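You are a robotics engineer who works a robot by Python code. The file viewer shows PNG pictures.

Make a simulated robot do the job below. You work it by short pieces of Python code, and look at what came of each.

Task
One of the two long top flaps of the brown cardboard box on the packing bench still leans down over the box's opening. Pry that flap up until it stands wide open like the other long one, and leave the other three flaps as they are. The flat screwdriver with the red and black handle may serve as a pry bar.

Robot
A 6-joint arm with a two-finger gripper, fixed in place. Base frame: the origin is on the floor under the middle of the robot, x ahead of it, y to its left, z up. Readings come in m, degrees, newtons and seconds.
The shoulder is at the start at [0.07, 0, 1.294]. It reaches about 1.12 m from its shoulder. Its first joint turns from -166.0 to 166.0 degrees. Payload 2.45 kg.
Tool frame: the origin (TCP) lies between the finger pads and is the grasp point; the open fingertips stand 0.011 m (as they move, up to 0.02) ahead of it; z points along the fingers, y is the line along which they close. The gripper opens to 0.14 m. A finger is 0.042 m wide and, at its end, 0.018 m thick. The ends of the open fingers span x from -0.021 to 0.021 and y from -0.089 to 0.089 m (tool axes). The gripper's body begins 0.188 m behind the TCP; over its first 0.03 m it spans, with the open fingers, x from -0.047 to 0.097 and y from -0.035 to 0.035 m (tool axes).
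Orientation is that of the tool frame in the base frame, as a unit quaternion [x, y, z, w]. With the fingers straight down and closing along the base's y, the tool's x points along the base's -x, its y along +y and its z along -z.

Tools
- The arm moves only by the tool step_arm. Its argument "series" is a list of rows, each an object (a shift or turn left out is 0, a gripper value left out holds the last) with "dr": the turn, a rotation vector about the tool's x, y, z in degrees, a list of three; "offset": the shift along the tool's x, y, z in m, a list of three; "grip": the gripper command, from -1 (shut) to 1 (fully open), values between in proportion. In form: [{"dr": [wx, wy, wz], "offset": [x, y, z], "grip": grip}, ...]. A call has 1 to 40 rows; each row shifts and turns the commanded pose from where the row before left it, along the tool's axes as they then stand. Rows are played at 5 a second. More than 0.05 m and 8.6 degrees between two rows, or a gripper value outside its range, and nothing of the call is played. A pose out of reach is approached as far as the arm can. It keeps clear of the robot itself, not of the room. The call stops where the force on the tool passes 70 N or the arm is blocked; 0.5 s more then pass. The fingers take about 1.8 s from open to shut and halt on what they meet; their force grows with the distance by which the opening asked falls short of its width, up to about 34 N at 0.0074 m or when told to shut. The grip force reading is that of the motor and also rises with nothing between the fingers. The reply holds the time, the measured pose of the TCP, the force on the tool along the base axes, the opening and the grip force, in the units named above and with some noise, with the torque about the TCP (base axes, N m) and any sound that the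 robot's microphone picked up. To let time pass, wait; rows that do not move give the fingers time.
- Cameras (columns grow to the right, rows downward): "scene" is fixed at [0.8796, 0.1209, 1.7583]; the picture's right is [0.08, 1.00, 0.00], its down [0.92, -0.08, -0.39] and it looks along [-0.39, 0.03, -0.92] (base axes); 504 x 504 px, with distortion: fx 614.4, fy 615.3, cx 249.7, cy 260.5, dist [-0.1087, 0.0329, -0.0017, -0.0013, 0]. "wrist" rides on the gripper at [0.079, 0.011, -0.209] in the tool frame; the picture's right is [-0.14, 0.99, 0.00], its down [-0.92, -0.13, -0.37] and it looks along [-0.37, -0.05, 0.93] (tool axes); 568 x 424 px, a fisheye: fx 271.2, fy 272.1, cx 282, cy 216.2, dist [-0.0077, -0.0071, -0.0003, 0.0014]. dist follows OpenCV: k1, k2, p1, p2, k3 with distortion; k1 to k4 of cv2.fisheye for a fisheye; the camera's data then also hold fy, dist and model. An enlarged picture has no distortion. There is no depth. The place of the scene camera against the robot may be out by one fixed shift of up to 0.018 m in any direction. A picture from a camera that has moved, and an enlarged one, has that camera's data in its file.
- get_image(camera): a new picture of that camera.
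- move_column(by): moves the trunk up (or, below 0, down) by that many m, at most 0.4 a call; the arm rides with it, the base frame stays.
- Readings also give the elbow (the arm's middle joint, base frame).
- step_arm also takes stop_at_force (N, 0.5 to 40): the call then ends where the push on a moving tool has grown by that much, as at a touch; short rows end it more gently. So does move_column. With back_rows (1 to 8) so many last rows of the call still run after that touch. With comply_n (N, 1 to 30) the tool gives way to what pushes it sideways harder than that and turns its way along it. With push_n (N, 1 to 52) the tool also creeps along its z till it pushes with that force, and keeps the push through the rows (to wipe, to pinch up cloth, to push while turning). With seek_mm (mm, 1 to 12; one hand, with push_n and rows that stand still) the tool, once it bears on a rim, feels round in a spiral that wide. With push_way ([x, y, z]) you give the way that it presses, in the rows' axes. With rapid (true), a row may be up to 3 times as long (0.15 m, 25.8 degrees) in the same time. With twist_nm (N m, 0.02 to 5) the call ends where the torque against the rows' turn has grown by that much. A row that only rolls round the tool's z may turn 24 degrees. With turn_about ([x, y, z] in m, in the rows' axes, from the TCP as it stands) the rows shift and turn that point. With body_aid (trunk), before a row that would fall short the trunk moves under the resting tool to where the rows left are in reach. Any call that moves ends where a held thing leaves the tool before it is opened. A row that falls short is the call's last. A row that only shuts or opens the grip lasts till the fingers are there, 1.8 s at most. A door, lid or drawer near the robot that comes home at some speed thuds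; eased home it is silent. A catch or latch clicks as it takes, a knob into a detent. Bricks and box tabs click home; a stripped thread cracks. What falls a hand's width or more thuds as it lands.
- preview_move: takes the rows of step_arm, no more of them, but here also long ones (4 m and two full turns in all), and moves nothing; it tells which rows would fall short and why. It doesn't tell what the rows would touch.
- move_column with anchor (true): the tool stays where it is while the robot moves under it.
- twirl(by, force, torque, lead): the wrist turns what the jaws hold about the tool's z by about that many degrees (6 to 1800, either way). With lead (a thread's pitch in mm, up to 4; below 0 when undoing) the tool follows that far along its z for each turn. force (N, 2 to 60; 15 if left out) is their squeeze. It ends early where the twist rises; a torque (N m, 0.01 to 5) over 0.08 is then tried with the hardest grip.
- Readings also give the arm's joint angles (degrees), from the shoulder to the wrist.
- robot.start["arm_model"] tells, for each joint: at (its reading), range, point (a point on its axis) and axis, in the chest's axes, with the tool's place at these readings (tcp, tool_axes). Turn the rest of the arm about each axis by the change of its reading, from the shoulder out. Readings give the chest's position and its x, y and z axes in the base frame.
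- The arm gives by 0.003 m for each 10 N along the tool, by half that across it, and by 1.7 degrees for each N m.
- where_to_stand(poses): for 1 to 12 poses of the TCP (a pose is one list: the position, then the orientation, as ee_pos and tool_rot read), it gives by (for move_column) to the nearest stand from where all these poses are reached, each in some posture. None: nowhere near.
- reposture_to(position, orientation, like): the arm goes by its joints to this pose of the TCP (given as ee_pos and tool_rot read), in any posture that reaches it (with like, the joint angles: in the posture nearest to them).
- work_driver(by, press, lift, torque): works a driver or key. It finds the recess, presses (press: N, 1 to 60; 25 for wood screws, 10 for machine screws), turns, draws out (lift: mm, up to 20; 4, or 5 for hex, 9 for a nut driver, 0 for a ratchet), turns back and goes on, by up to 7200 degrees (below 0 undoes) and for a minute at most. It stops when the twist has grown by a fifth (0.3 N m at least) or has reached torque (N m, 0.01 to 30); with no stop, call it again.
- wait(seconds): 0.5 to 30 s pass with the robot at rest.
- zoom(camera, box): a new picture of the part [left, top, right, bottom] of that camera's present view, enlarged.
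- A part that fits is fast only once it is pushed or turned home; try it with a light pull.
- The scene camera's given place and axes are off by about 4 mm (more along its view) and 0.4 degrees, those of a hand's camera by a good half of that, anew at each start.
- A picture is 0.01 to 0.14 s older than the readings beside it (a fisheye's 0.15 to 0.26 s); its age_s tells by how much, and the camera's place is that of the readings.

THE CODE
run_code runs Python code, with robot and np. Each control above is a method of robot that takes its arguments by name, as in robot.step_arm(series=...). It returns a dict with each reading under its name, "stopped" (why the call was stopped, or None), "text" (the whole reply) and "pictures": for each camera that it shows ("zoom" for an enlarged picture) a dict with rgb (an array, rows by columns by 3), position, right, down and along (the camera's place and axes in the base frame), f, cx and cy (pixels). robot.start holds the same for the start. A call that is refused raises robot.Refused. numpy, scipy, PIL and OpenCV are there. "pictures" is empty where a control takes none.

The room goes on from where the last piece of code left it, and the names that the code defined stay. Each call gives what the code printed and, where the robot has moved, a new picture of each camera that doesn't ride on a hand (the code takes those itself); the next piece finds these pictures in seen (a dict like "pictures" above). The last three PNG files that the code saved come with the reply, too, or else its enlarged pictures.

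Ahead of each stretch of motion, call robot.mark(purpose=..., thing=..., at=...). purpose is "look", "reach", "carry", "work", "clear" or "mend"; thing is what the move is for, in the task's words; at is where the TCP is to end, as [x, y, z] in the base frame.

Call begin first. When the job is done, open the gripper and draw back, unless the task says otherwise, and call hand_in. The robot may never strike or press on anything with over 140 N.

Request:
begin()

```text
The code runs in /workdir/runs/start0.
time_s: 0.0
ee_pos: [0.5533, 0.0147, 1.2852]
tool_rot: [-0.001, 1.0, 0.0, -0.001]
ft_force: [-0.3, 0.4, 0.6]
torque: [0.0, -0.01, 0.01]
opening: 0.1399
grasp_force: 0.0
joint angles: [-1.8, 9.6, 0.0, 100.4, 0.0, 70.0, 1.8]
elbow: [0.1791, 0.0035, 1.6995]
trunk travel left (down, up): [-0.104, 0.126]
chest position: [0.0397, -0.0006, 1.2934]
chest axes: [[1.0, -0.0004, 0.0], [0.0004, 1.0, 0.0], [0.0, 0.0, 1.0]]
at 0 s; pictures: scene
```

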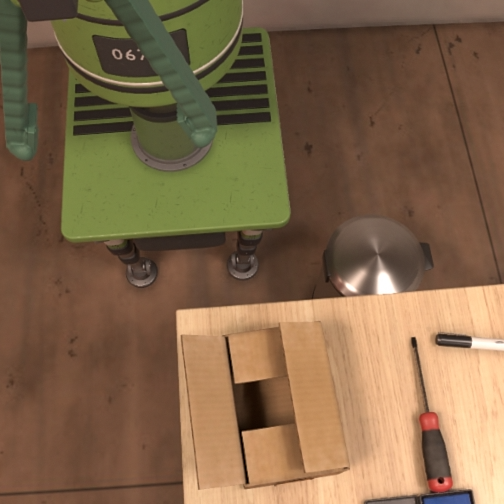

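```python
from PIL import Image
import json
print({k:v for k,v in robot.start.items() if k not in ('pictures',)})
s0=robot.get_image(camera='scene')
w0=robot.get_image(camera='wrist')
def sv(p,name,scale=1):
    im=Image.fromarray(np.array(p['rgb']).astype(np.uint8))
    if scale!=1: im=im.resize((int(im.width*scale),int(im.height*scale)),Image.LANCZOS)
    im.save(name)
def info(p): return {k:v for k,v in p.items() if k!='rgb'}
print(info(s0['pictures']['scene'])); print(info(w0['pictures']['wrist']))
sv(w0['pictures']['wrist'],'w0.png',2)
z1=robot.zoom(camera='scene',box=[165,305,364,504]); print(info(z1['pictures']['zoom']), z1['pictures']['zoom']['rgb'].shape)
sv(z1['pictures']['zoom'],'z1.png',2)
z2=robot.zoom(camera='scene',box=[324,324,504,504]); print(info(z2['pictures']['zoom']))
sv(z2['pictures']['zoom'],'z2.png',2)
```

```text
{'stopped': None, 'text': 'time_s: 0.0\nee_pos: [0.5533, 0.0147, 1.2852]\ntool_rot: [-0.001, 1.0, 0.0, -0.001]\nft_force: [-0.3, 0.4, 0.6]\ntorque: [0.0, -0.01, 0.01]\nopening: 0.1399\ngrasp_force: 0.0\njoint angles: [-1.8, 9.6, 0.0, 100.4, 0.0, 70.0, 1.8]\nelbow: [0.1791, 0.0035, 1.6995]\ntrunk travel left (down, up): [-0.104, 0.126]\nchest position: [0.0397, -0.0006, 1.2934]\nchest axes: [[1.0, -0.0004, 0.0], [0.0004, 1.0, 0.0], [0.0, 0.0, 1.0]]', 'time_s': 0.0, 'ee_pos': [0.5533, 0.0147, 1.2852], 'tool_rot': [-0.001, 1.0, 0.0, -0.001], 'ft_force': [-0.3, 0.4, 0.6], 'torque': [0.0, -0.01, 0.01], 'opening': 0.1399, 'grasp_force': 0.0, 'joint angles': [-1.8, 9.6, 0.0, 100.4, 0.0, 70.0, 1.8], 'elbow': [0.1791, 0.0035, 1.6995], 'trunk travel left (down, up)': [-0.104, 0.126], 'chest position': [0.0397, -0.0006, 1.2934], 'chest axes': [[1.0, -0.0004, 0.0], [0.0004, 1.0, 0.0], [0.0, 0.0, 1.0]], 'arm_model': {'at': [-1.76, 9.56, 0.0, 100.44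, 0.0, 69.99, 1.78], 'range': [[-164.0, 164.0], [-84.0, 118.0], [0.0, 0.0], [2.0, 147.0], [-164.0, 164.0], [-115.0, 115.0], [-172.0, 172.0]], 'point': [[0.03, 0.0, -0.175], [0.03, 0.0, 0.0], [0.0507, 0.0006, 0.1231], [0.1386, 0.0033, 0.4036], [0.2677, 0.0073, 0.3992], [0.5129, 0.0148, 0.3098], [0.5129, 0.0148, 0.2398]], 'axis': [[0.0, 0.0, -1.0], [-0.0307, 0.9995, 0.0], [0.0, 0.0, 0.0], [-0.0307, 0.9995, 0.0], [0.9392, 0.0288, -0.3421], [-0.0307, 0.9995, 0.0], [0.0001, 0.0, -1.0]], 'slides': [False, False, False, False, False, False, False], 'tcp': [0.5129, 0.0148, -0.0102], 'tool_axes': [[-1.0, 0.0004, -0.0001], [0.0004, 1.0, 0.0], [0.0001, 0.0, -1.0]]}}
{'position': array([0.8796, 0.1209, 1.7583]), 'right': array([0.083 , 0.9966, 0.    ]), 'down': array([ 0.9185, -0.0765, -0.3879]), 'along': array([-0.3865,  0.0322, -0.9217]), 'f': 614.4, 'cx': 249.7, 'cy': 260.5, 'fy': 615.3, 'dist': array([-0.1087,  0.0329, -0.0017, -0.0013,  0.    ]), 'model': 'radial', 'age_s': 0.109}
{'position': array([0.4735, 0.0245, 1.4927]), 'right': array([ 1.385e-01,  9.904e-01, -6.000e-04]), 'down': array([ 0.921 , -0.1286,  0.3676]), 'along': array([ 0.364 , -0.0514, -0.93  ]), 'f': 271.2, 'cx': 282.0, 'cy': 216.2, 'fy': 272.1, 'dist': array([-0.0077, -0.0071, -0.0003,  0.0014]), 'model': 'fisheye', 'age_s': 0.197}
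{'position': array([0.8796, 0.1209, 1.7583]), 'right': array([0.083 , 0.9966, 0.    ]), 'down': array([ 0.9185, -0.0765, -0.3879]), 'along': array([-0.3865,  0.0322, -0.9217]), 'f': 1514.4, 'cx': 213.9, 'cy': -109.7, 'age_s': 0.109} (504, 504, 3)
{'position': array([0.8796, 0.1209, 1.7583]), 'right': array([0.083 , 0.9966, 0.    ]), 'down': array([ 0.9185, -0.0765, -0.3879]), 'along': array([-0.3865,  0.0322, -0.9217]), 'f': 1631.9, 'cx': -198.2, 'cy': -168.4, 'age_s': 0.109}
at 0 s; pictures: w0.png, z1.png, z2.png
```

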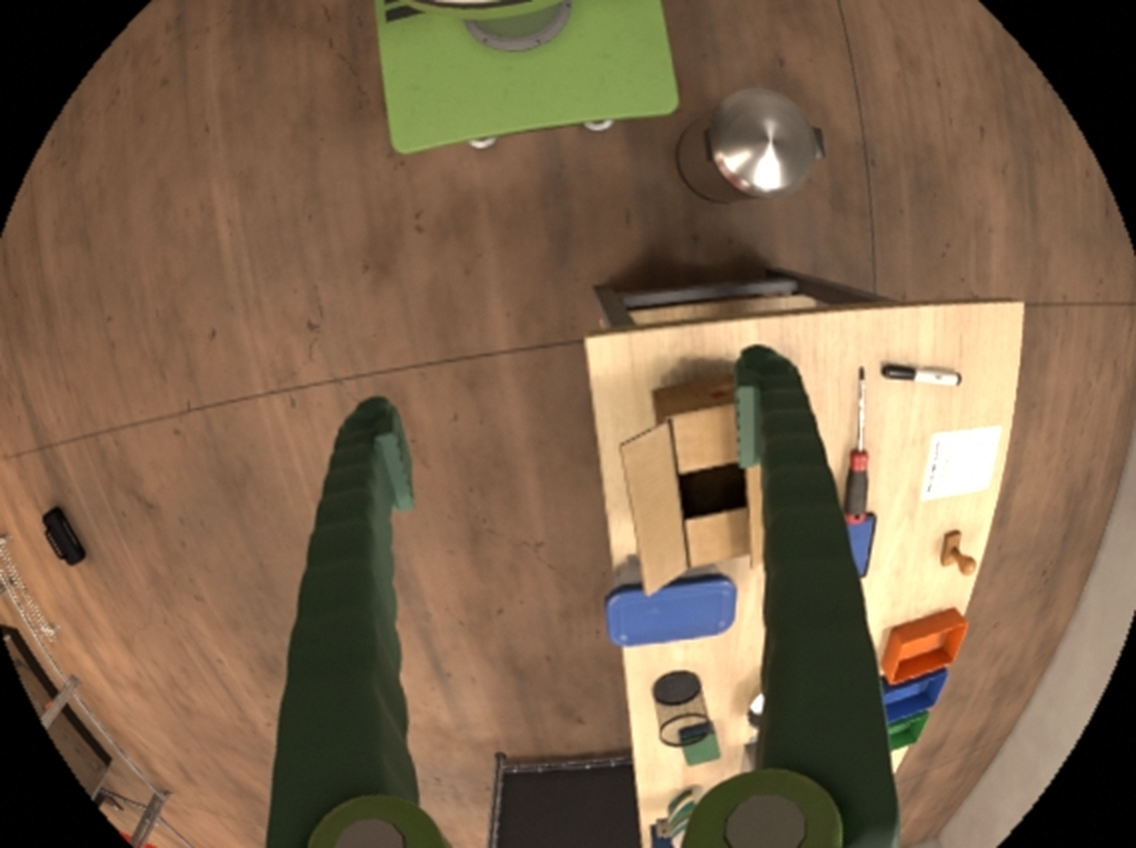

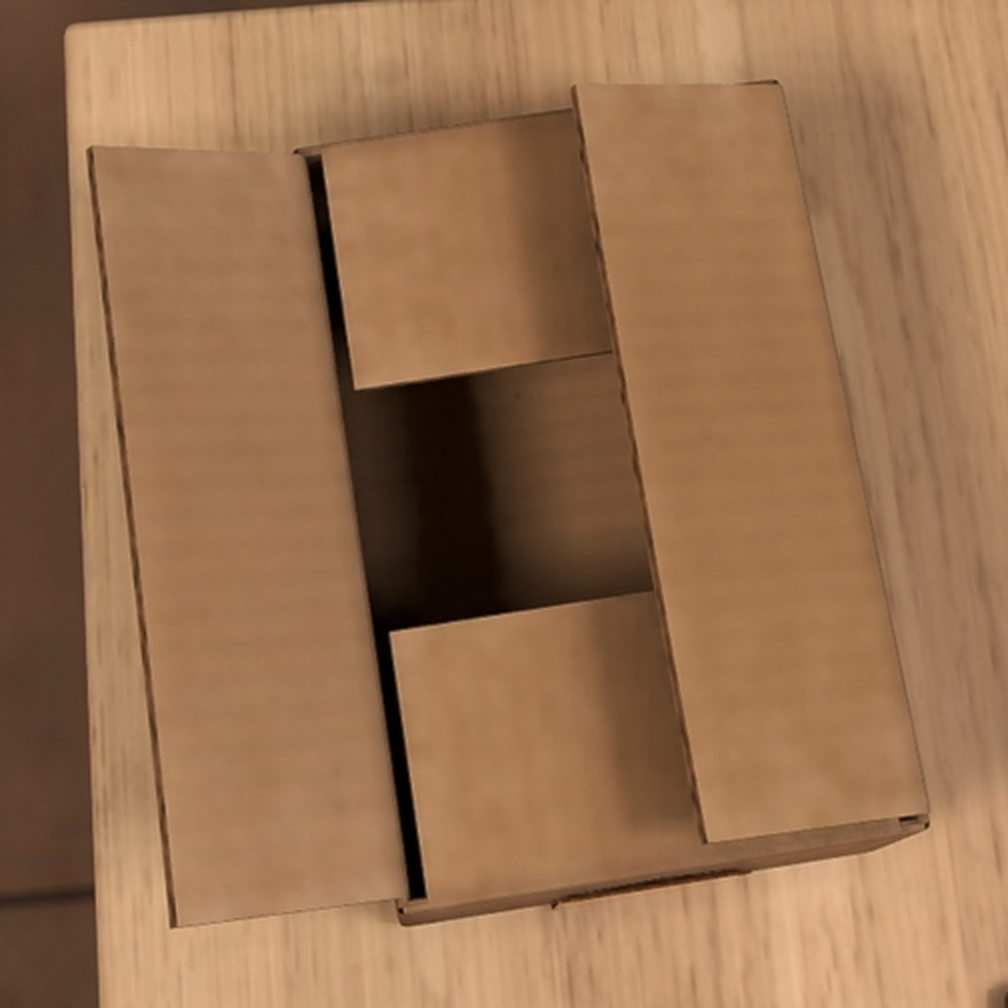

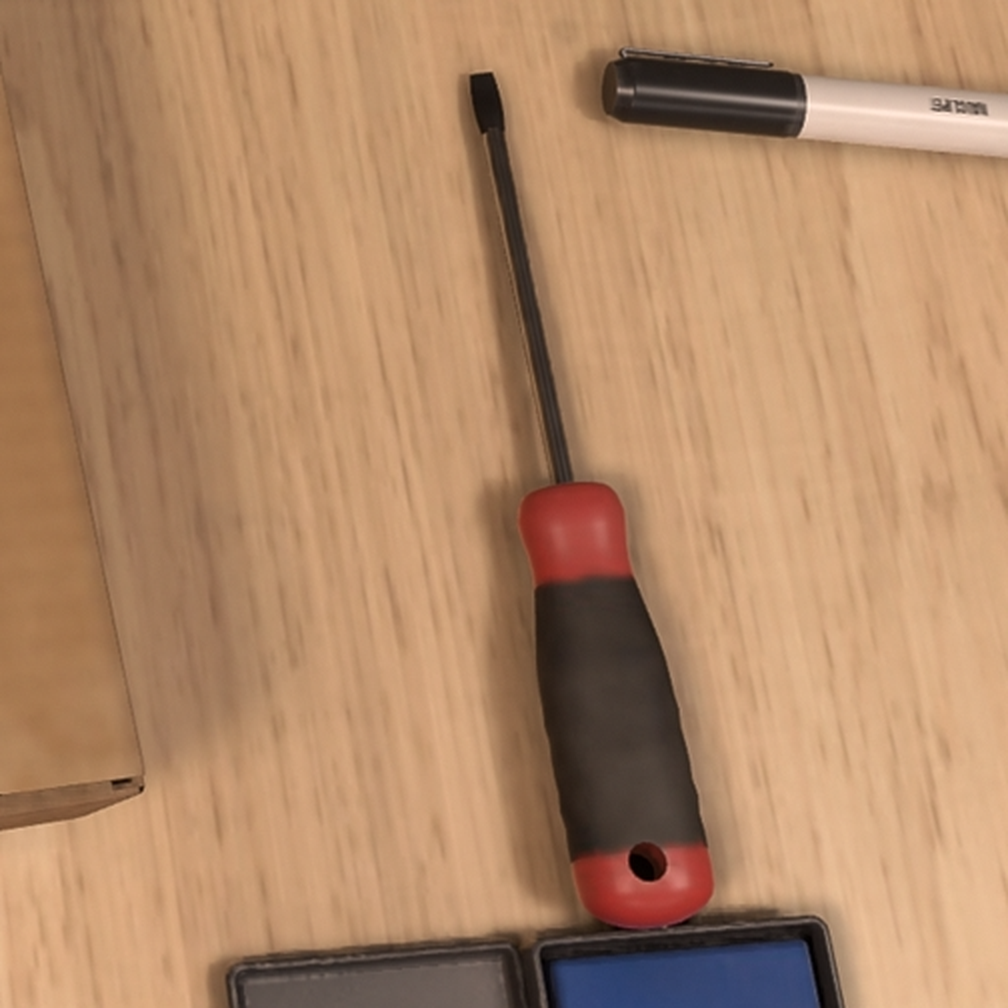

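```python
z3=robot.zoom(camera='wrist',box=[280,160,420,300]); print(info(z3['pictures']['zoom']), z3['pictures']['zoom']['rgb'].shape)
sv(z3['pictures']['zoom'],'z3.png',2)
z4=robot.zoom(camera='wrist',box=[380,170,500,290]); print(info(z4['pictures']['zoom']), z4['pictures']['zoom']['rgb'].shape)
sv(z4['pictures']['zoom'],'z4.png',2)
```

```text
{'position': array([0.4735, 0.0245, 1.4927]), 'right': array([ 1.385e-01,  9.904e-01, -6.000e-04]), 'down': array([ 0.921 , -0.1286,  0.3676]), 'along': array([ 0.364 , -0.0514, -0.93  ]), 'f': 963.9, 'cx': 7.3, 'cy': 225.5, 'age_s': 0.197} (568, 568, 3)
{'position': array([0.4735, 0.0245, 1.4927]), 'right': array([ 1.385e-01,  9.904e-01, -6.000e-04]), 'down': array([ 0.921 , -0.1286,  0.3676]), 'along': array([ 0.364 , -0.0514, -0.93  ]), 'f': 796.0, 'cx': -301.6, 'cy': 226.8, 'age_s': 0.197} (568, 568, 3)
at 0 s; pictures: z3.png, z4.png
```

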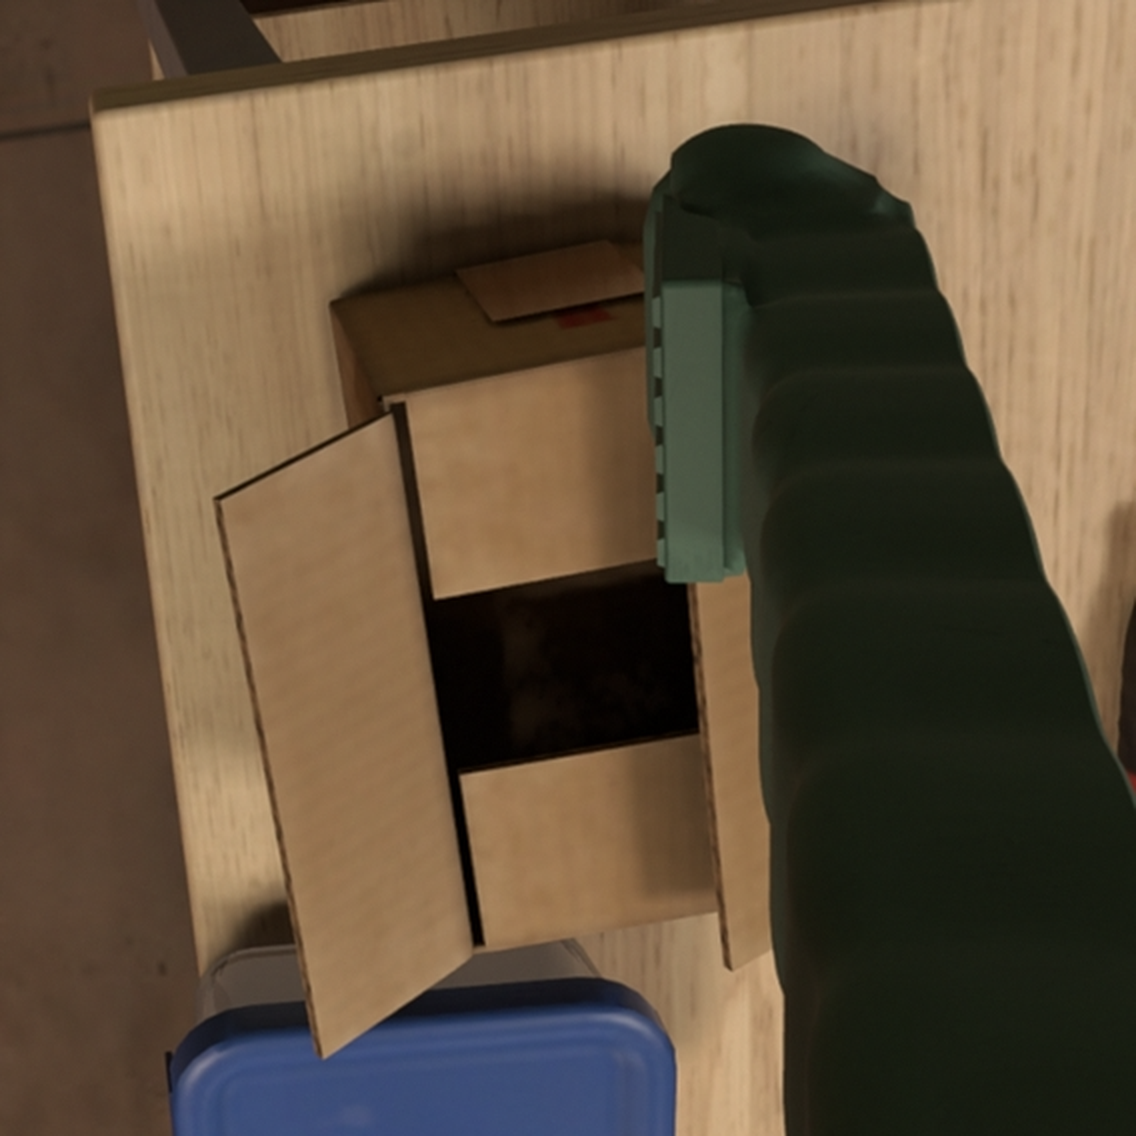

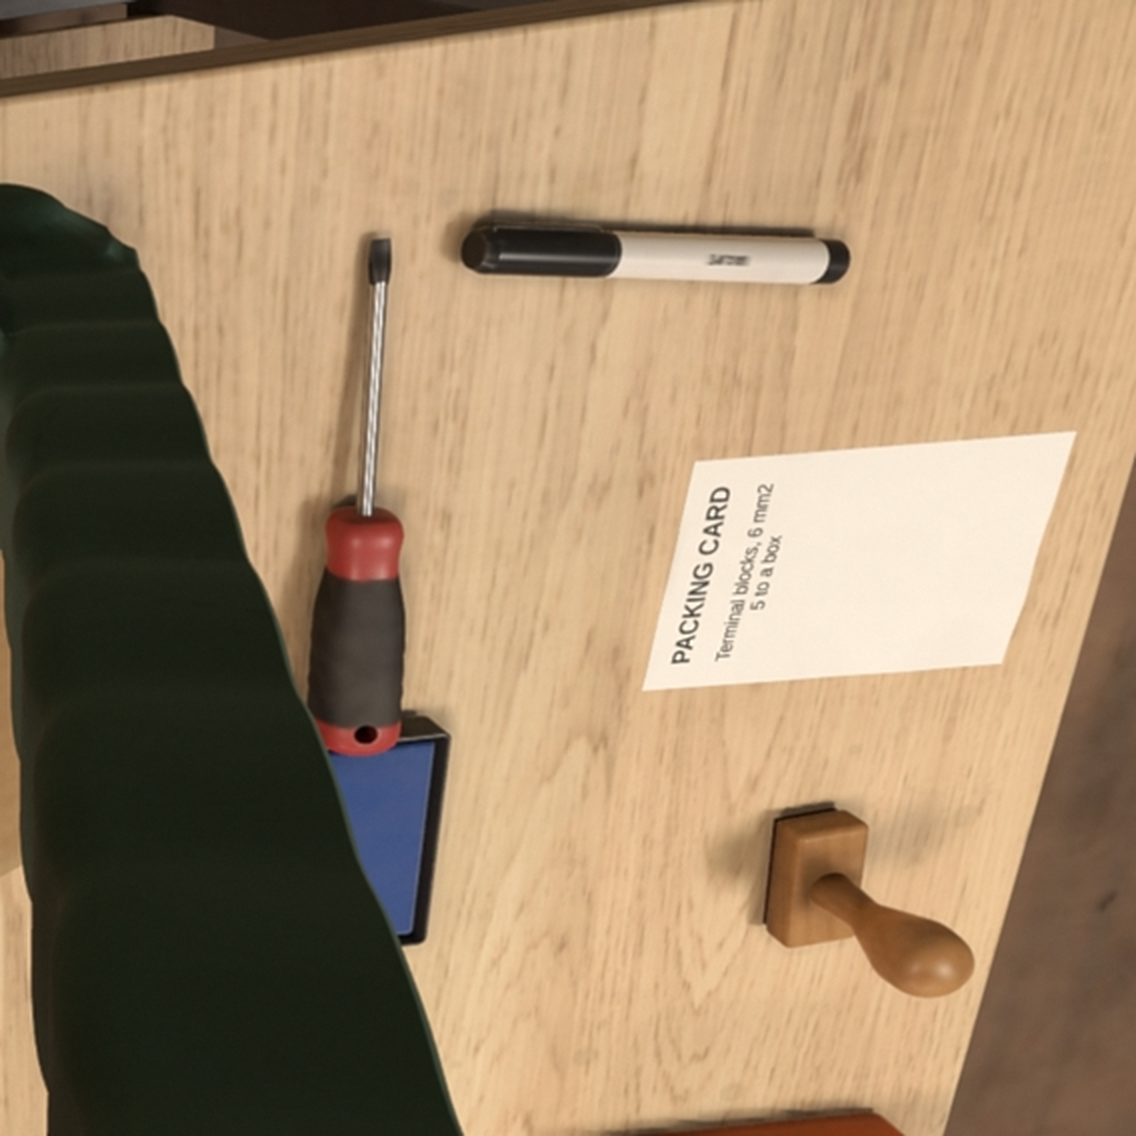

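```python
import cv2
np.set_printoptions(precision=4,suppress=True)
def ray(p,u,v,s=1):
    # pixel in picture scaled by s
    u=(u+0.5)/s-0.5; v=(v+0.5)/s-0.5
    if 'model' in p:
        K=np.array([[p['f'],0,p['cx']],[0,p['fy'],p['cy']],[0,0,1]])
        pt=np.array([[[u,v]]],float)
        if p['model']=='fisheye': x,y=cv2.fisheye.undistortPoints(pt,K,np.array(p['dist']))[0,0]
        else: x,y=cv2.undistortPoints(pt,K,np.array(p['dist']))[0,0]
    else:
        x=(u-p['cx'])/p['f']; y=(v-p['cy'])/p['f']
    d=np.array(p['along'])+x*np.array(p['right'])+y*np.array(p['down'])
    return np.array(p['position']),d/np.linalg.norm(d)
def tri(*rs):
    A=np.zeros((3,3));b=np.zeros(3)
    for o,d in rs:
        M=np.eye(3)-np.outer(d,d);A+=M;b+=M@o
    X=np.linalg.solve(A,b)
    return X,[ (np.eye(3)-np.outer(d,d))@(o-X) for o,d in rs]
def atz(r,z):
    o,d=r; return o+d*(z-o[2])/d[2]
def proj(p,X,s=1):
    d=np.array(X)-np.array(p['position'])
    c=np.array([d@p['right'],d@p['down'],d@p['along']])
    if 'model' in p:
        K=np.array([[p['f'],0,p['cx']],[0,p['fy'],p['cy']],[0,0,1]])
        if p['model']=='fisheye': uv=cv2.fisheye.projectPoints(c.reshape(1,1,3),np.zeros(3),np.zeros(3),K,np.array(p['dist']))[0][0,0]
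        else: uv=cv2.projectPoints(c.reshape(1,1,3),np.zeros(3),np.zeros(3),K,np.array(p['dist']))[0][0,0]
    else: uv=np.array([p['cx']+p['f']*c[0]/c[2],p['cy']+p['f']*c[1]/c[2]])
    return (uv+0.5)*s-0.5
Z1,Z2,Z3,Z4=[z['pictures']['zoom'] for z in (z1,z2,z3,z4)]
pairs={'bench corner':((Z1,66,26),(Z3,93,112)),
'open flap tip near':((Z1,92,147),(Z3,218,499)),
'open flap tip far':((Z1,175,927),(Z3,324,1058)),
'box near -y corner':((Z1,297,150),(Z3,380,399)),
'near short flap corner':((Z1,356,390),(Z3,435,599)),
'far short flap corner':((Z1,390,632),(Z3,461,773)),
'far short flap base':((Z1,427,898),(Z3,484,944)),
'near short flap base':((Z1,322,154),(Z3,405,402)),
'closed flap tip far':((Z1,706,842),(Z3,732,970)),
'sd tip':((Z2,482,73),(Z4,381,238)),
'sd hole':((Z2,647,861),(Z4,366,735)),
'sd neck':((Z2,564,486),(Z4,366,516)),
'pen cap end':((Z2,615,90),(Z4,477,251)),
'pad corner':((Z2,822,920),(Z4,447,735)),
}
for k,(a,b) in pairs.items():
    X,e=tri(ray(*a,2),ray(*b,2)); print(k,X,e[0])
```

```text
bench corner [0.594  0.0346 0.9114] [-0.0007  0.0035 -0.0001]
open flap tip near [0.6695 0.0524 1.0412] [-0.0007  0.0036 -0.0001]
open flap tip far [0.8492 0.0643 1.0393] [-0.0005  0.0027 -0.0002]
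box near -y corner [0.6633 0.1012 1.0016] [-0.001   0.0038  0.0002]
near short flap corner [0.7261 0.1122 1.0009] [-0.0009  0.0034  0.0001]
far short flap corner [0.785  0.1164 0.9992] [-0.0007  0.0031  0.0001]
far short flap base [0.8463 0.1202 0.9993] [-0.0007  0.0033  0.    ]
near short flap base [0.665  0.1077 1.002 ] [-0.0009  0.0037  0.0002]
closed flap tip far [0.8412 0.1844 1.031 ] [-0.0009  0.003   0.0003]
sd tip [0.6645 0.3707 0.9124] [-0.0016  0.0032  0.0014]
sd hole [0.8632 0.3658 0.9397] [-0.0013  0.003   0.0009]
sd neck [0.774  0.3683 0.9225] [-0.0014  0.0031  0.0011]
pen cap end [0.6731 0.4038 0.9166] [-0.0016  0.003   0.0014]
pad corner [0.8795 0.4095 0.9231] [-0.0014  0.0032  0.0011]
at 0 s; pictures: none, as the robot has not moved
```

```python
from scipy.spatial.transform import Rotation as R, Slerp
z5=robot.zoom(camera='scene',box=[0,0,240,240]); Z5=z5['pictures']['zoom']; sv(Z5,'z5.png',2)
z6=robot.zoom(camera='wrist',box=[140,180,240,280]); Z6=z6['pictures']['zoom']; sv(Z6,'z6.png',2)
z7=robot.zoom(camera='wrist',box=[285,260,405,380]); Z7=z7['pictures']['zoom']; sv(Z7,'z7.png',2)
R0=R.from_quat([0,1,0,0])
def ori(tilt,yaw,roll=0):
    # tilt: fingers point toward +x ; yaw about base z
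    return R.from_euler('z',yaw,degrees=True)*R.from_euler('x',roll,degrees=True)*R.from_euler('y',-tilt,degrees=True)*R0
print(ori(20,0).as_matrix())
for t in (0,5,8,10,12,15,20):
    r=robot.where_to_stand(poses=[[0.83,0.364,0.935]+list(ori(t,-1.4).as_quat())])
    print(t,r['text'])
for k,uv in {'hinge near':(779,82),'hinge far':(929,815),'box far -y':(398,908)}.items():
    print(k,atz(ray(Z1,*uv,2),1.001))
print('closed tip near',atz(ray(Z1,575,86,2),1.032))
```

```text
[[-0.9397  0.      0.342 ]
 [ 0.      1.      0.    ]
 [-0.342   0.     -0.9397]]
0 by: None
5 by: None
8 by: None
10 by: None
12 by: None
15 by: None
20 by: 0.0
hinge near [0.6543 0.2313 1.001 ]
hinge far [0.837  0.2436 1.001 ]
box far -y [0.8472 0.1165 1.001 ]
closed tip near [0.6604 0.1759 1.032 ]
at 0 s; pictures: scene, z5.png, z6.png, z7.png
```

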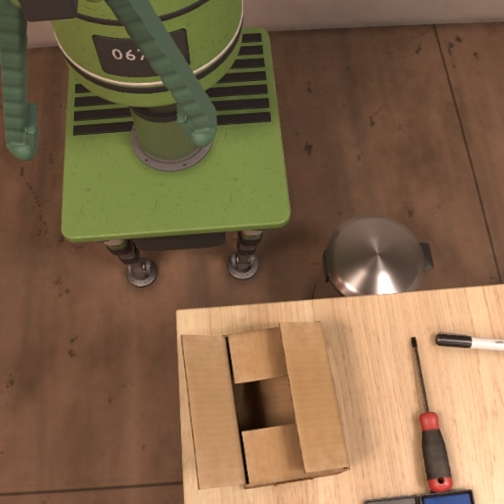

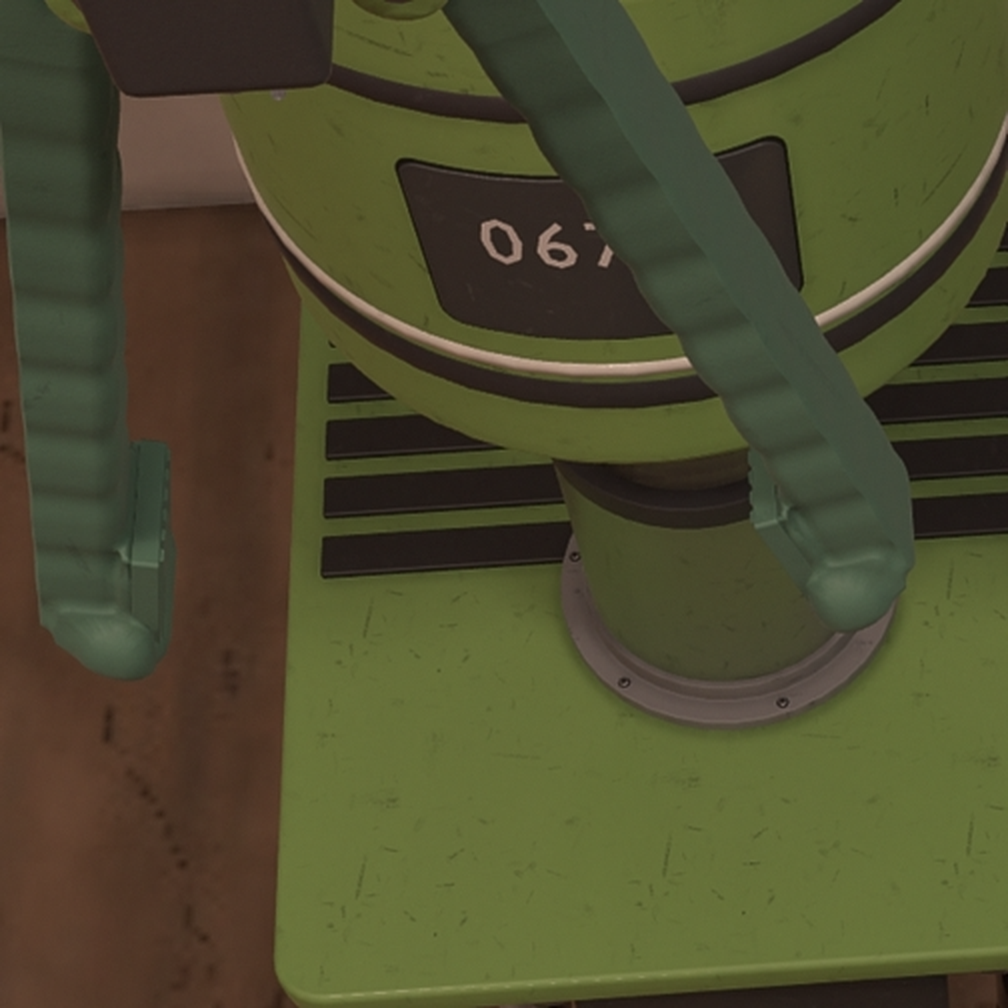

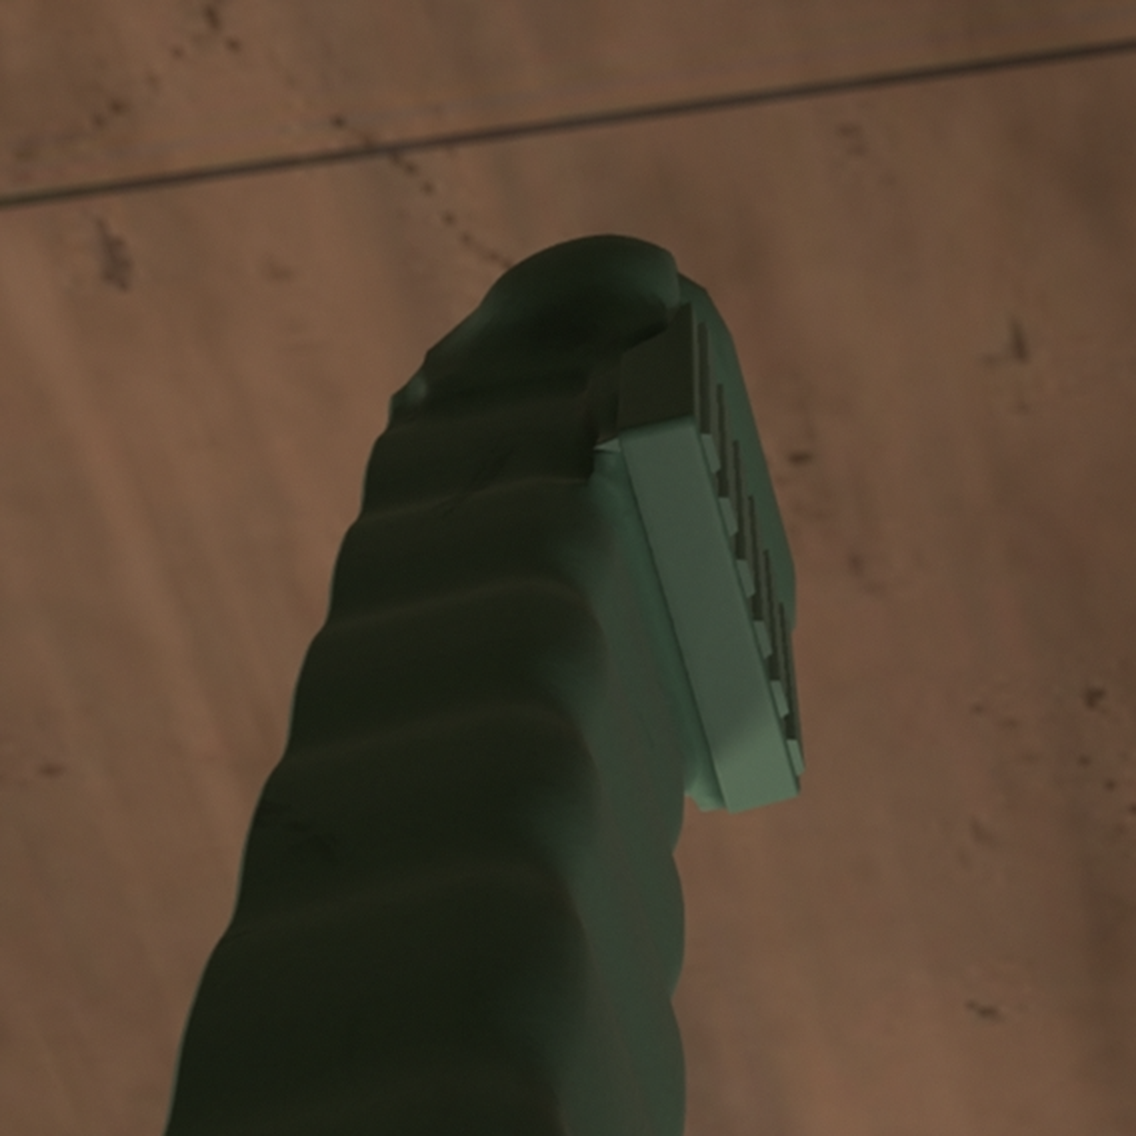

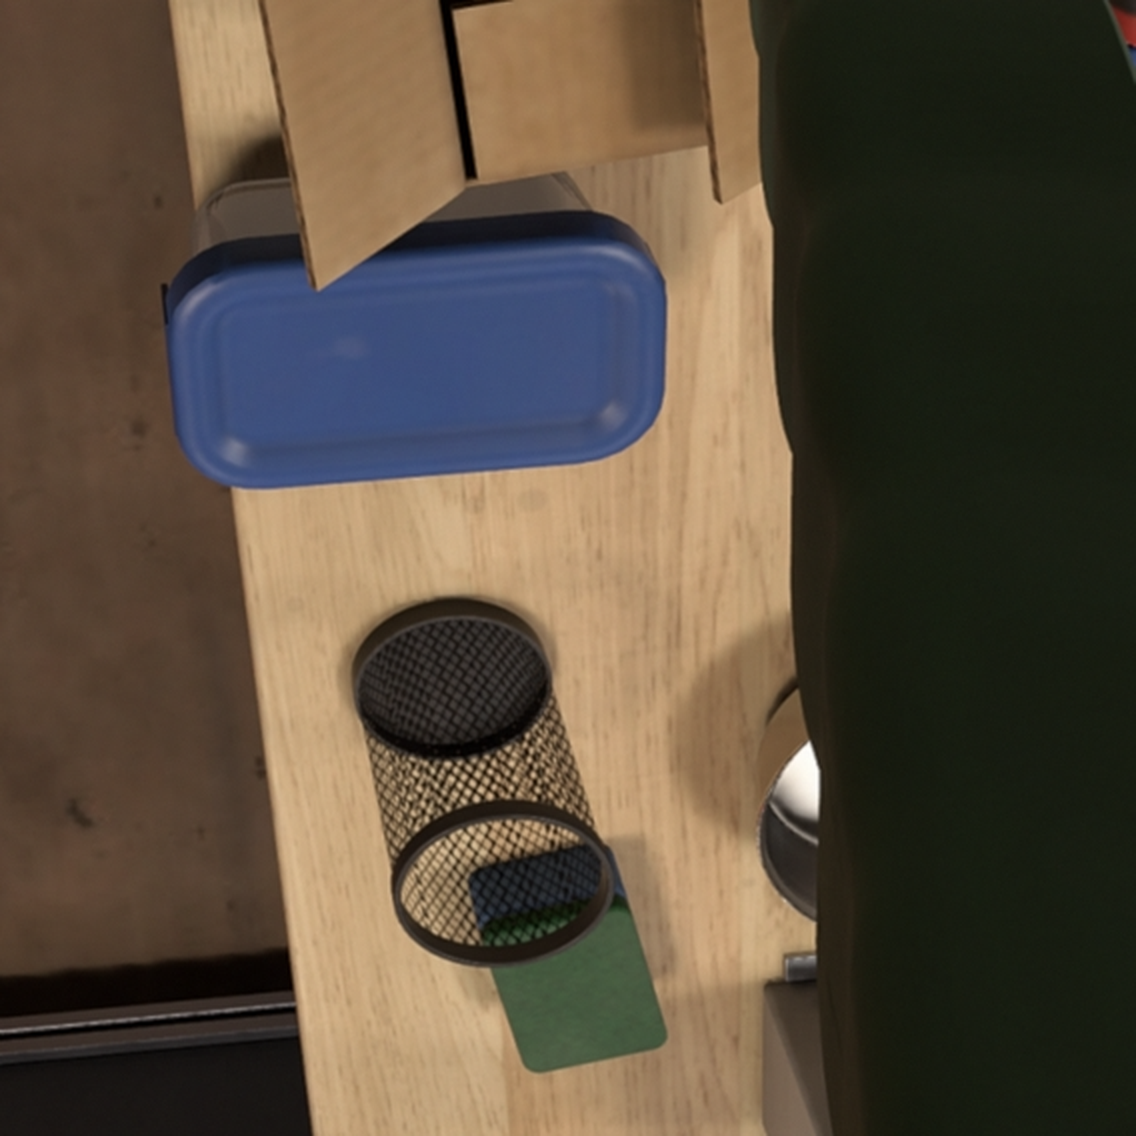

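```python
st=robot.start
P=np.array(st['ee_pos']); Q=R.from_quat(st['tool_rot'])
def totool(X,P=P,Q=Q): return Q.inv().apply(np.array(X)-P)
def aty(r,y,P=P,Q=Q):
    o,d=r; o=totool(o,P,Q); d=Q.inv().apply(d); return o+d*(y-o[1])/d[1]
for k,uv in {'pad front +x':(692,304),'pad rear +x':(692,418),'pad rear -x':(800,792)}.items(): print(k,aty(ray(Z6,*uv,2),-0.0707))
for k,uv in {'pad front +x':(665,195),'pad rear +x':(663,282),'pad rear -x':(668,582)}.items(): print(k,aty(ray(Z3,*uv,2),0.0707))
print('finger end',aty(ray(Z6,610,235,2),-0.078))
def row(P0,Q0,P1,Q1,grip=None):
    r={'dr':list(map(float,(Q0.inv()*Q1).as_rotvec(degrees=True))),'offset':list(map(float,Q0.inv().apply(np.array(P1)-P0)))}
    if grip is not None: r['grip']=float(grip)
    return r
for pos,yaw in (([0.83,0.364,0.935],-1.4),([0.83,0.364,1.0],-1.4),([0.83,0.33,1.08],-5),([0.90,0.13,1.04],-20),([0.90,0.23,1.04],-20),([0.91,0.29,1.02],0),([0.90,0.19,1.09],-20),([0.90,0.25,1.12],-20)):
    out=[]
    for t in (12,14,16,18,20,22,24,26,28,30,33,36):
        r=robot.where_to_stand(poses=[pos+list(ori(t,yaw).as_quat())])
        out.append((t,r['by']))
    print(pos,yaw,out)
for t in (12,15,18,20):
    print(t,robot.preview_move(series=[row(P,Q,[0.83,0.364,0.935],ori(t,-1.4))])['text'])
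print('blue box bottom',atz(ray(Z7,230,185,2),0.911),atz(ray(Z7,555,175,2),0.911))
for z in (0.95,0.96,0.97,0.98): print(z,atz(ray(Z7,400,245,2),z),atz(ray(Z7,420,475,2),z),atz(ray(Z7,665,330,2),z))
```

```text
pad front +x [ 0.0191 -0.0707 -0.0014]
pad rear +x [ 0.0114 -0.0707 -0.008 ]
pad rear -x [-0.0244 -0.0707 -0.0075]
pad front +x [ 0.0211  0.0707 -0.0086]
pad rear +x [ 0.0111  0.0707 -0.0073]
pad rear -x [-0.0251  0.0707 -0.0071]
finger end [ 0.0246 -0.078   0.0038]
[0.83, 0.364, 0.935] -1.4 [(12, None), (14, None), (16, None), (18, 0.0), (20, 0.0), (22, 0.0), (24, 0.0), (26, 0.0), (28, 0.0), (30, 0.0), (33, 0.0), (36, -0.1)]
[0.83, 0.364, 1.0] -1.4 [(12, None), (14, None), (16, None), (18, 0.0), (20, 0.0), (22, 0.0), (24, 0.0), (26, 0.0), (28, 0.0), (30, 0.0), (33, 0.0), (36, 0.0)]
[0.83, 0.33, 1.08] -5 [(12, None), (14, 0.1), (16, 0.0), (18, 0.0), (20, 0.0), (22, 0.0), (24, 0.0), (26, 0.0), (28, 0.0), (30, 0.0), (33, 0.0), (36, 0.0)]
[0.9, 0.13, 1.04] -20 [(12, None), (14, None), (16, None), (18, 0.0), (20, 0.0), (22, 0.0), (24, 0.0), (26, 0.0), (28, 0.0), (30, 0.0), (33, 0.0), (36, 0.0)]
[0.9, 0.23, 1.04] -20 [(12, None), (14, None), (16, None), (18, None), (20, None), (22, None), (24, 0.0), (26, 0.0), (28, 0.0), (30, 0.0), (33, 0.0), (36, 0.0)]
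[0.91, 0.29, 1.02] 0 [(12, None), (14, None), (16, None), (18, None), (20, None), (22, None), (24, None), (26, 0.0), (28, 0.0), (30, 0.0), (33, 0.0), (36, 0.0)]
[0.9, 0.19, 1.09] -20 [(12, None), (14, None), (16, None), (18, None), (20, 0.1), (22, 0.0), (24, 0.0), (26, 0.0), (28, 0.0), (30, 0.0), (33, 0.0), (36, 0.0)]
[0.9, 0.25, 1.12] -20 [(12, None), (14, None), (16, None), (18, None), (20, None), (22, None), (24, None), (26, 0.1), (28, 0.1), (30, 0.1), (33, 0.0), (36, 0.0)]
12 every row is in reach
15 every row is in reach
18 every row is in reach
20 every row is in reach
blue box bottom [0.9045 0.044  0.911 ] [0.9164 0.1617 0.911 ]
0.95 [0.9084 0.0984 0.95  ] [1.0114 0.0991 0.95  ] [0.9577 0.1886 0.95  ]
0.96 [0.9004 0.0971 0.96  ] [1.0015 0.0977 0.96  ] [0.9488 0.1855 0.96  ]
0.97 [0.8924 0.0957 0.97  ] [0.9916 0.0963 0.97  ] [0.9398 0.1825 0.97  ]
0.98 [0.8844 0.0944 0.98  ] [0.9817 0.095  0.98  ] [0.9309 0.1795 0.98  ]
at 0 s; pictures: scene
```

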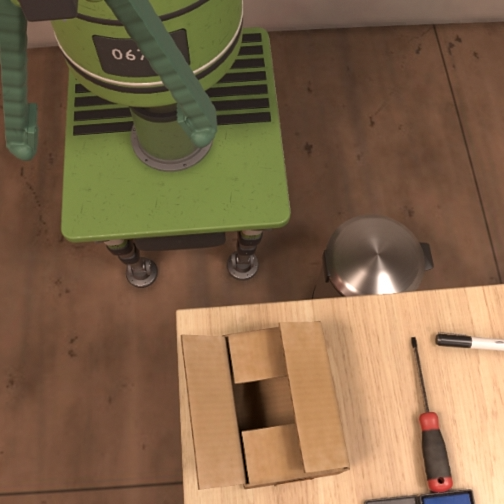

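```python
cur={'P':P.copy(),'Q':Q}
def rows_from(poses,grips=None,P0=None,Q0=None):
    p=cur['P'] if P0 is None else P0; q=cur['Q'] if Q0 is None else Q0
    out=[]
    for i,(p1,q1) in enumerate(poses):
        out.append(row(p,q,p1,q1,None if grips is None else grips[i])); p,q=np.array(p1),q1
    return out
def ease(n):
    t=np.arange(1,n+1)/n
    return 0.5-0.5*np.cos(np.pi*t)
def line(P1,Q1,n,e=True):
    s=ease(n) if e else np.arange(1,n+1)/n
    sl=Slerp([0,1],R.concatenate([cur['Q'],Q1]))
    return [(cur['P']+(np.array(P1)-cur['P'])*u,sl(min(u,1))) for u in s]
def go(poses,grips=None,**kw):
    rows=rows_from(poses,grips)
    pv=robot.preview_move(series=rows)['text']
    if 'every row is in reach' not in pv: print('PREVIEW',pv); return None
    r=robot.step_arm(series=rows,**kw)
    print(r['text'])
    if r['stopped'] is None:
        cur['P'],cur['Q']=np.array(poses[-1][0]),poses[-1][1]
        print('err',np.array(r['ee_pos'])-cur['P'],(R.from_quat(r['tool_rot'])*cur['Q'].inv()).as_rotvec(degrees=True))
    else:
        cur['P'],cur['Q']=np.array(r['ee_pos']),R.from_quat(r['tool_rot'])
    return r
Qg=ori(15,-1.4)
Pg=np.array([0.828,0.3637,0.939])
Ppre=Pg-Qg.apply([0,0,0.075])
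robot.mark(purpose='reach',thing='flat screwdriver with the red and black handle',at=list(map(float,Ppre)))
n=17
r=go(line(Ppre,Qg,n),grips=list(1-ease(n)*1.0))
w1=robot.get_image(camera='wrist'); W1=w1['pictures']['wrist']; sv(W1,'w1.png',2); print(info(W1))
```

```text
time_s: 4.0
ee_pos: [0.8101, 0.3644, 1.01]
tool_rot: [0.014, 0.991, 0.0, 0.131]
ft_force: [-0.3, 0.7, 0.3]
torque: [-0.02, -0.02, 0.0]
opening: 0.0697
grasp_force: 0.1
joint angles: [-29.1, 62.7, 0.0, 52.9, -9.7, 51.6, 35.9]
elbow: [0.4062, 0.1875, 1.4475]
joints allow a turn about the tool's z of: [130.0, -200.0]
trunk travel left (down, up): [-0.104, 0.126]
chest position: [0.0397, -0.0005, 1.2934]
chest axes: [[1.0, 0.0, 0.0], [0.0, 1.0, -0.0001], [0.0, 0.0001, 1.0]]
err [ 0.0015  0.0002 -0.0014] [ 0.2087 -0.0631 -0.1911]
{'position': array([0.6809, 0.3784, 1.192 ]), 'right': array([0.1597, 0.9864, 0.0377]), 'down': array([ 0.7891, -0.1505,  0.5955]), 'along': array([ 0.5931, -0.0652, -0.8024]), 'f': 271.2, 'cx': 282.0, 'cy': 216.2, 'fy': 272.1, 'dist': array([-0.0077, -0.0071, -0.0003,  0.0014]), 'model': 'fisheye', 'age_s': 0.205}
at 4 s; pictures: scene, w1.png
```

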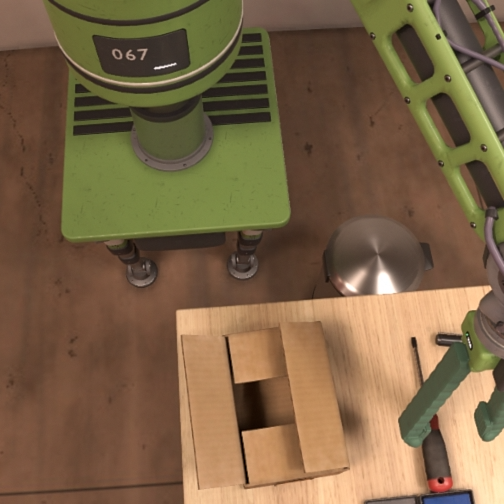

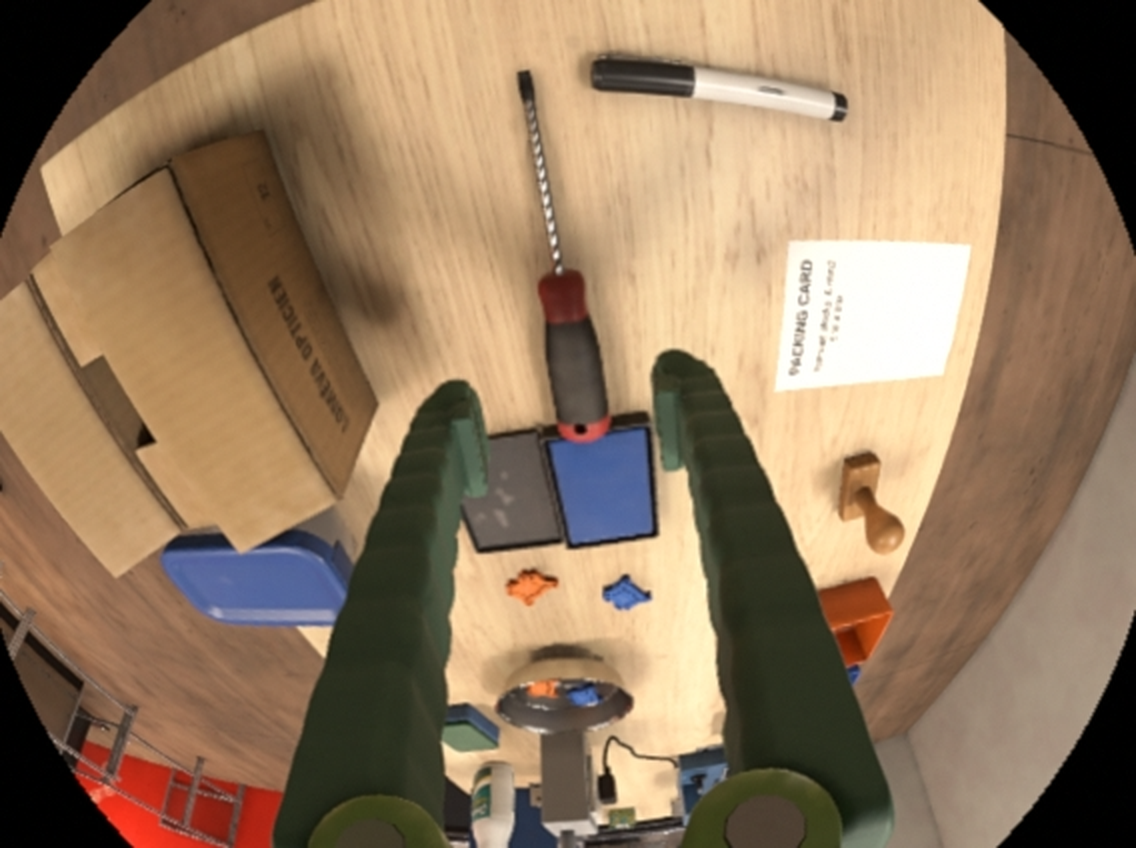

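```python
def zm(cam,box,name,s=2):
    z=robot.zoom(camera=cam,box=box)['pictures']['zoom']; sv(z,name,s); return z
Z8=zm('wrist',[220,20,440,240],'z8.png')
Z9=zm('wrist',[50,150,200,300],'z9.png')
Z10=zm('wrist',[10,50,150,190],'z10.png')
for z in (Z8,Z9,Z10): print(info(z))
```

```text
{'position': array([0.6809, 0.3784, 1.192 ]), 'right': array([0.1597, 0.9864, 0.0377]), 'down': array([ 0.7891, -0.1505,  0.5955]), 'along': array([ 0.5931, -0.0652, -0.8024]), 'f': 489.4, 'cx': 144.6, 'cy': 518.9, 'age_s': 0.205}
{'position': array([0.6809, 0.3784, 1.192 ]), 'right': array([0.1597, 0.9864, 0.0377]), 'down': array([ 0.7891, -0.1505,  0.5955]), 'along': array([ 0.5931, -0.0652, -0.8024]), 'f': 616.3, 'cx': 760.4, 'cy': 252.9, 'age_s': 0.205}
{'position': array([0.6809, 0.3784, 1.192 ]), 'right': array([0.1597, 0.9864, 0.0377]), 'down': array([ 0.7891, -0.1505,  0.5955]), 'along': array([ 0.5931, -0.0652, -0.8024]), 'f': 278.5, 'cx': 597.1, 'cy': 597.1, 'age_s': 0.205}
at 4 s; pictures: z8.png, z9.png, z10.png
```

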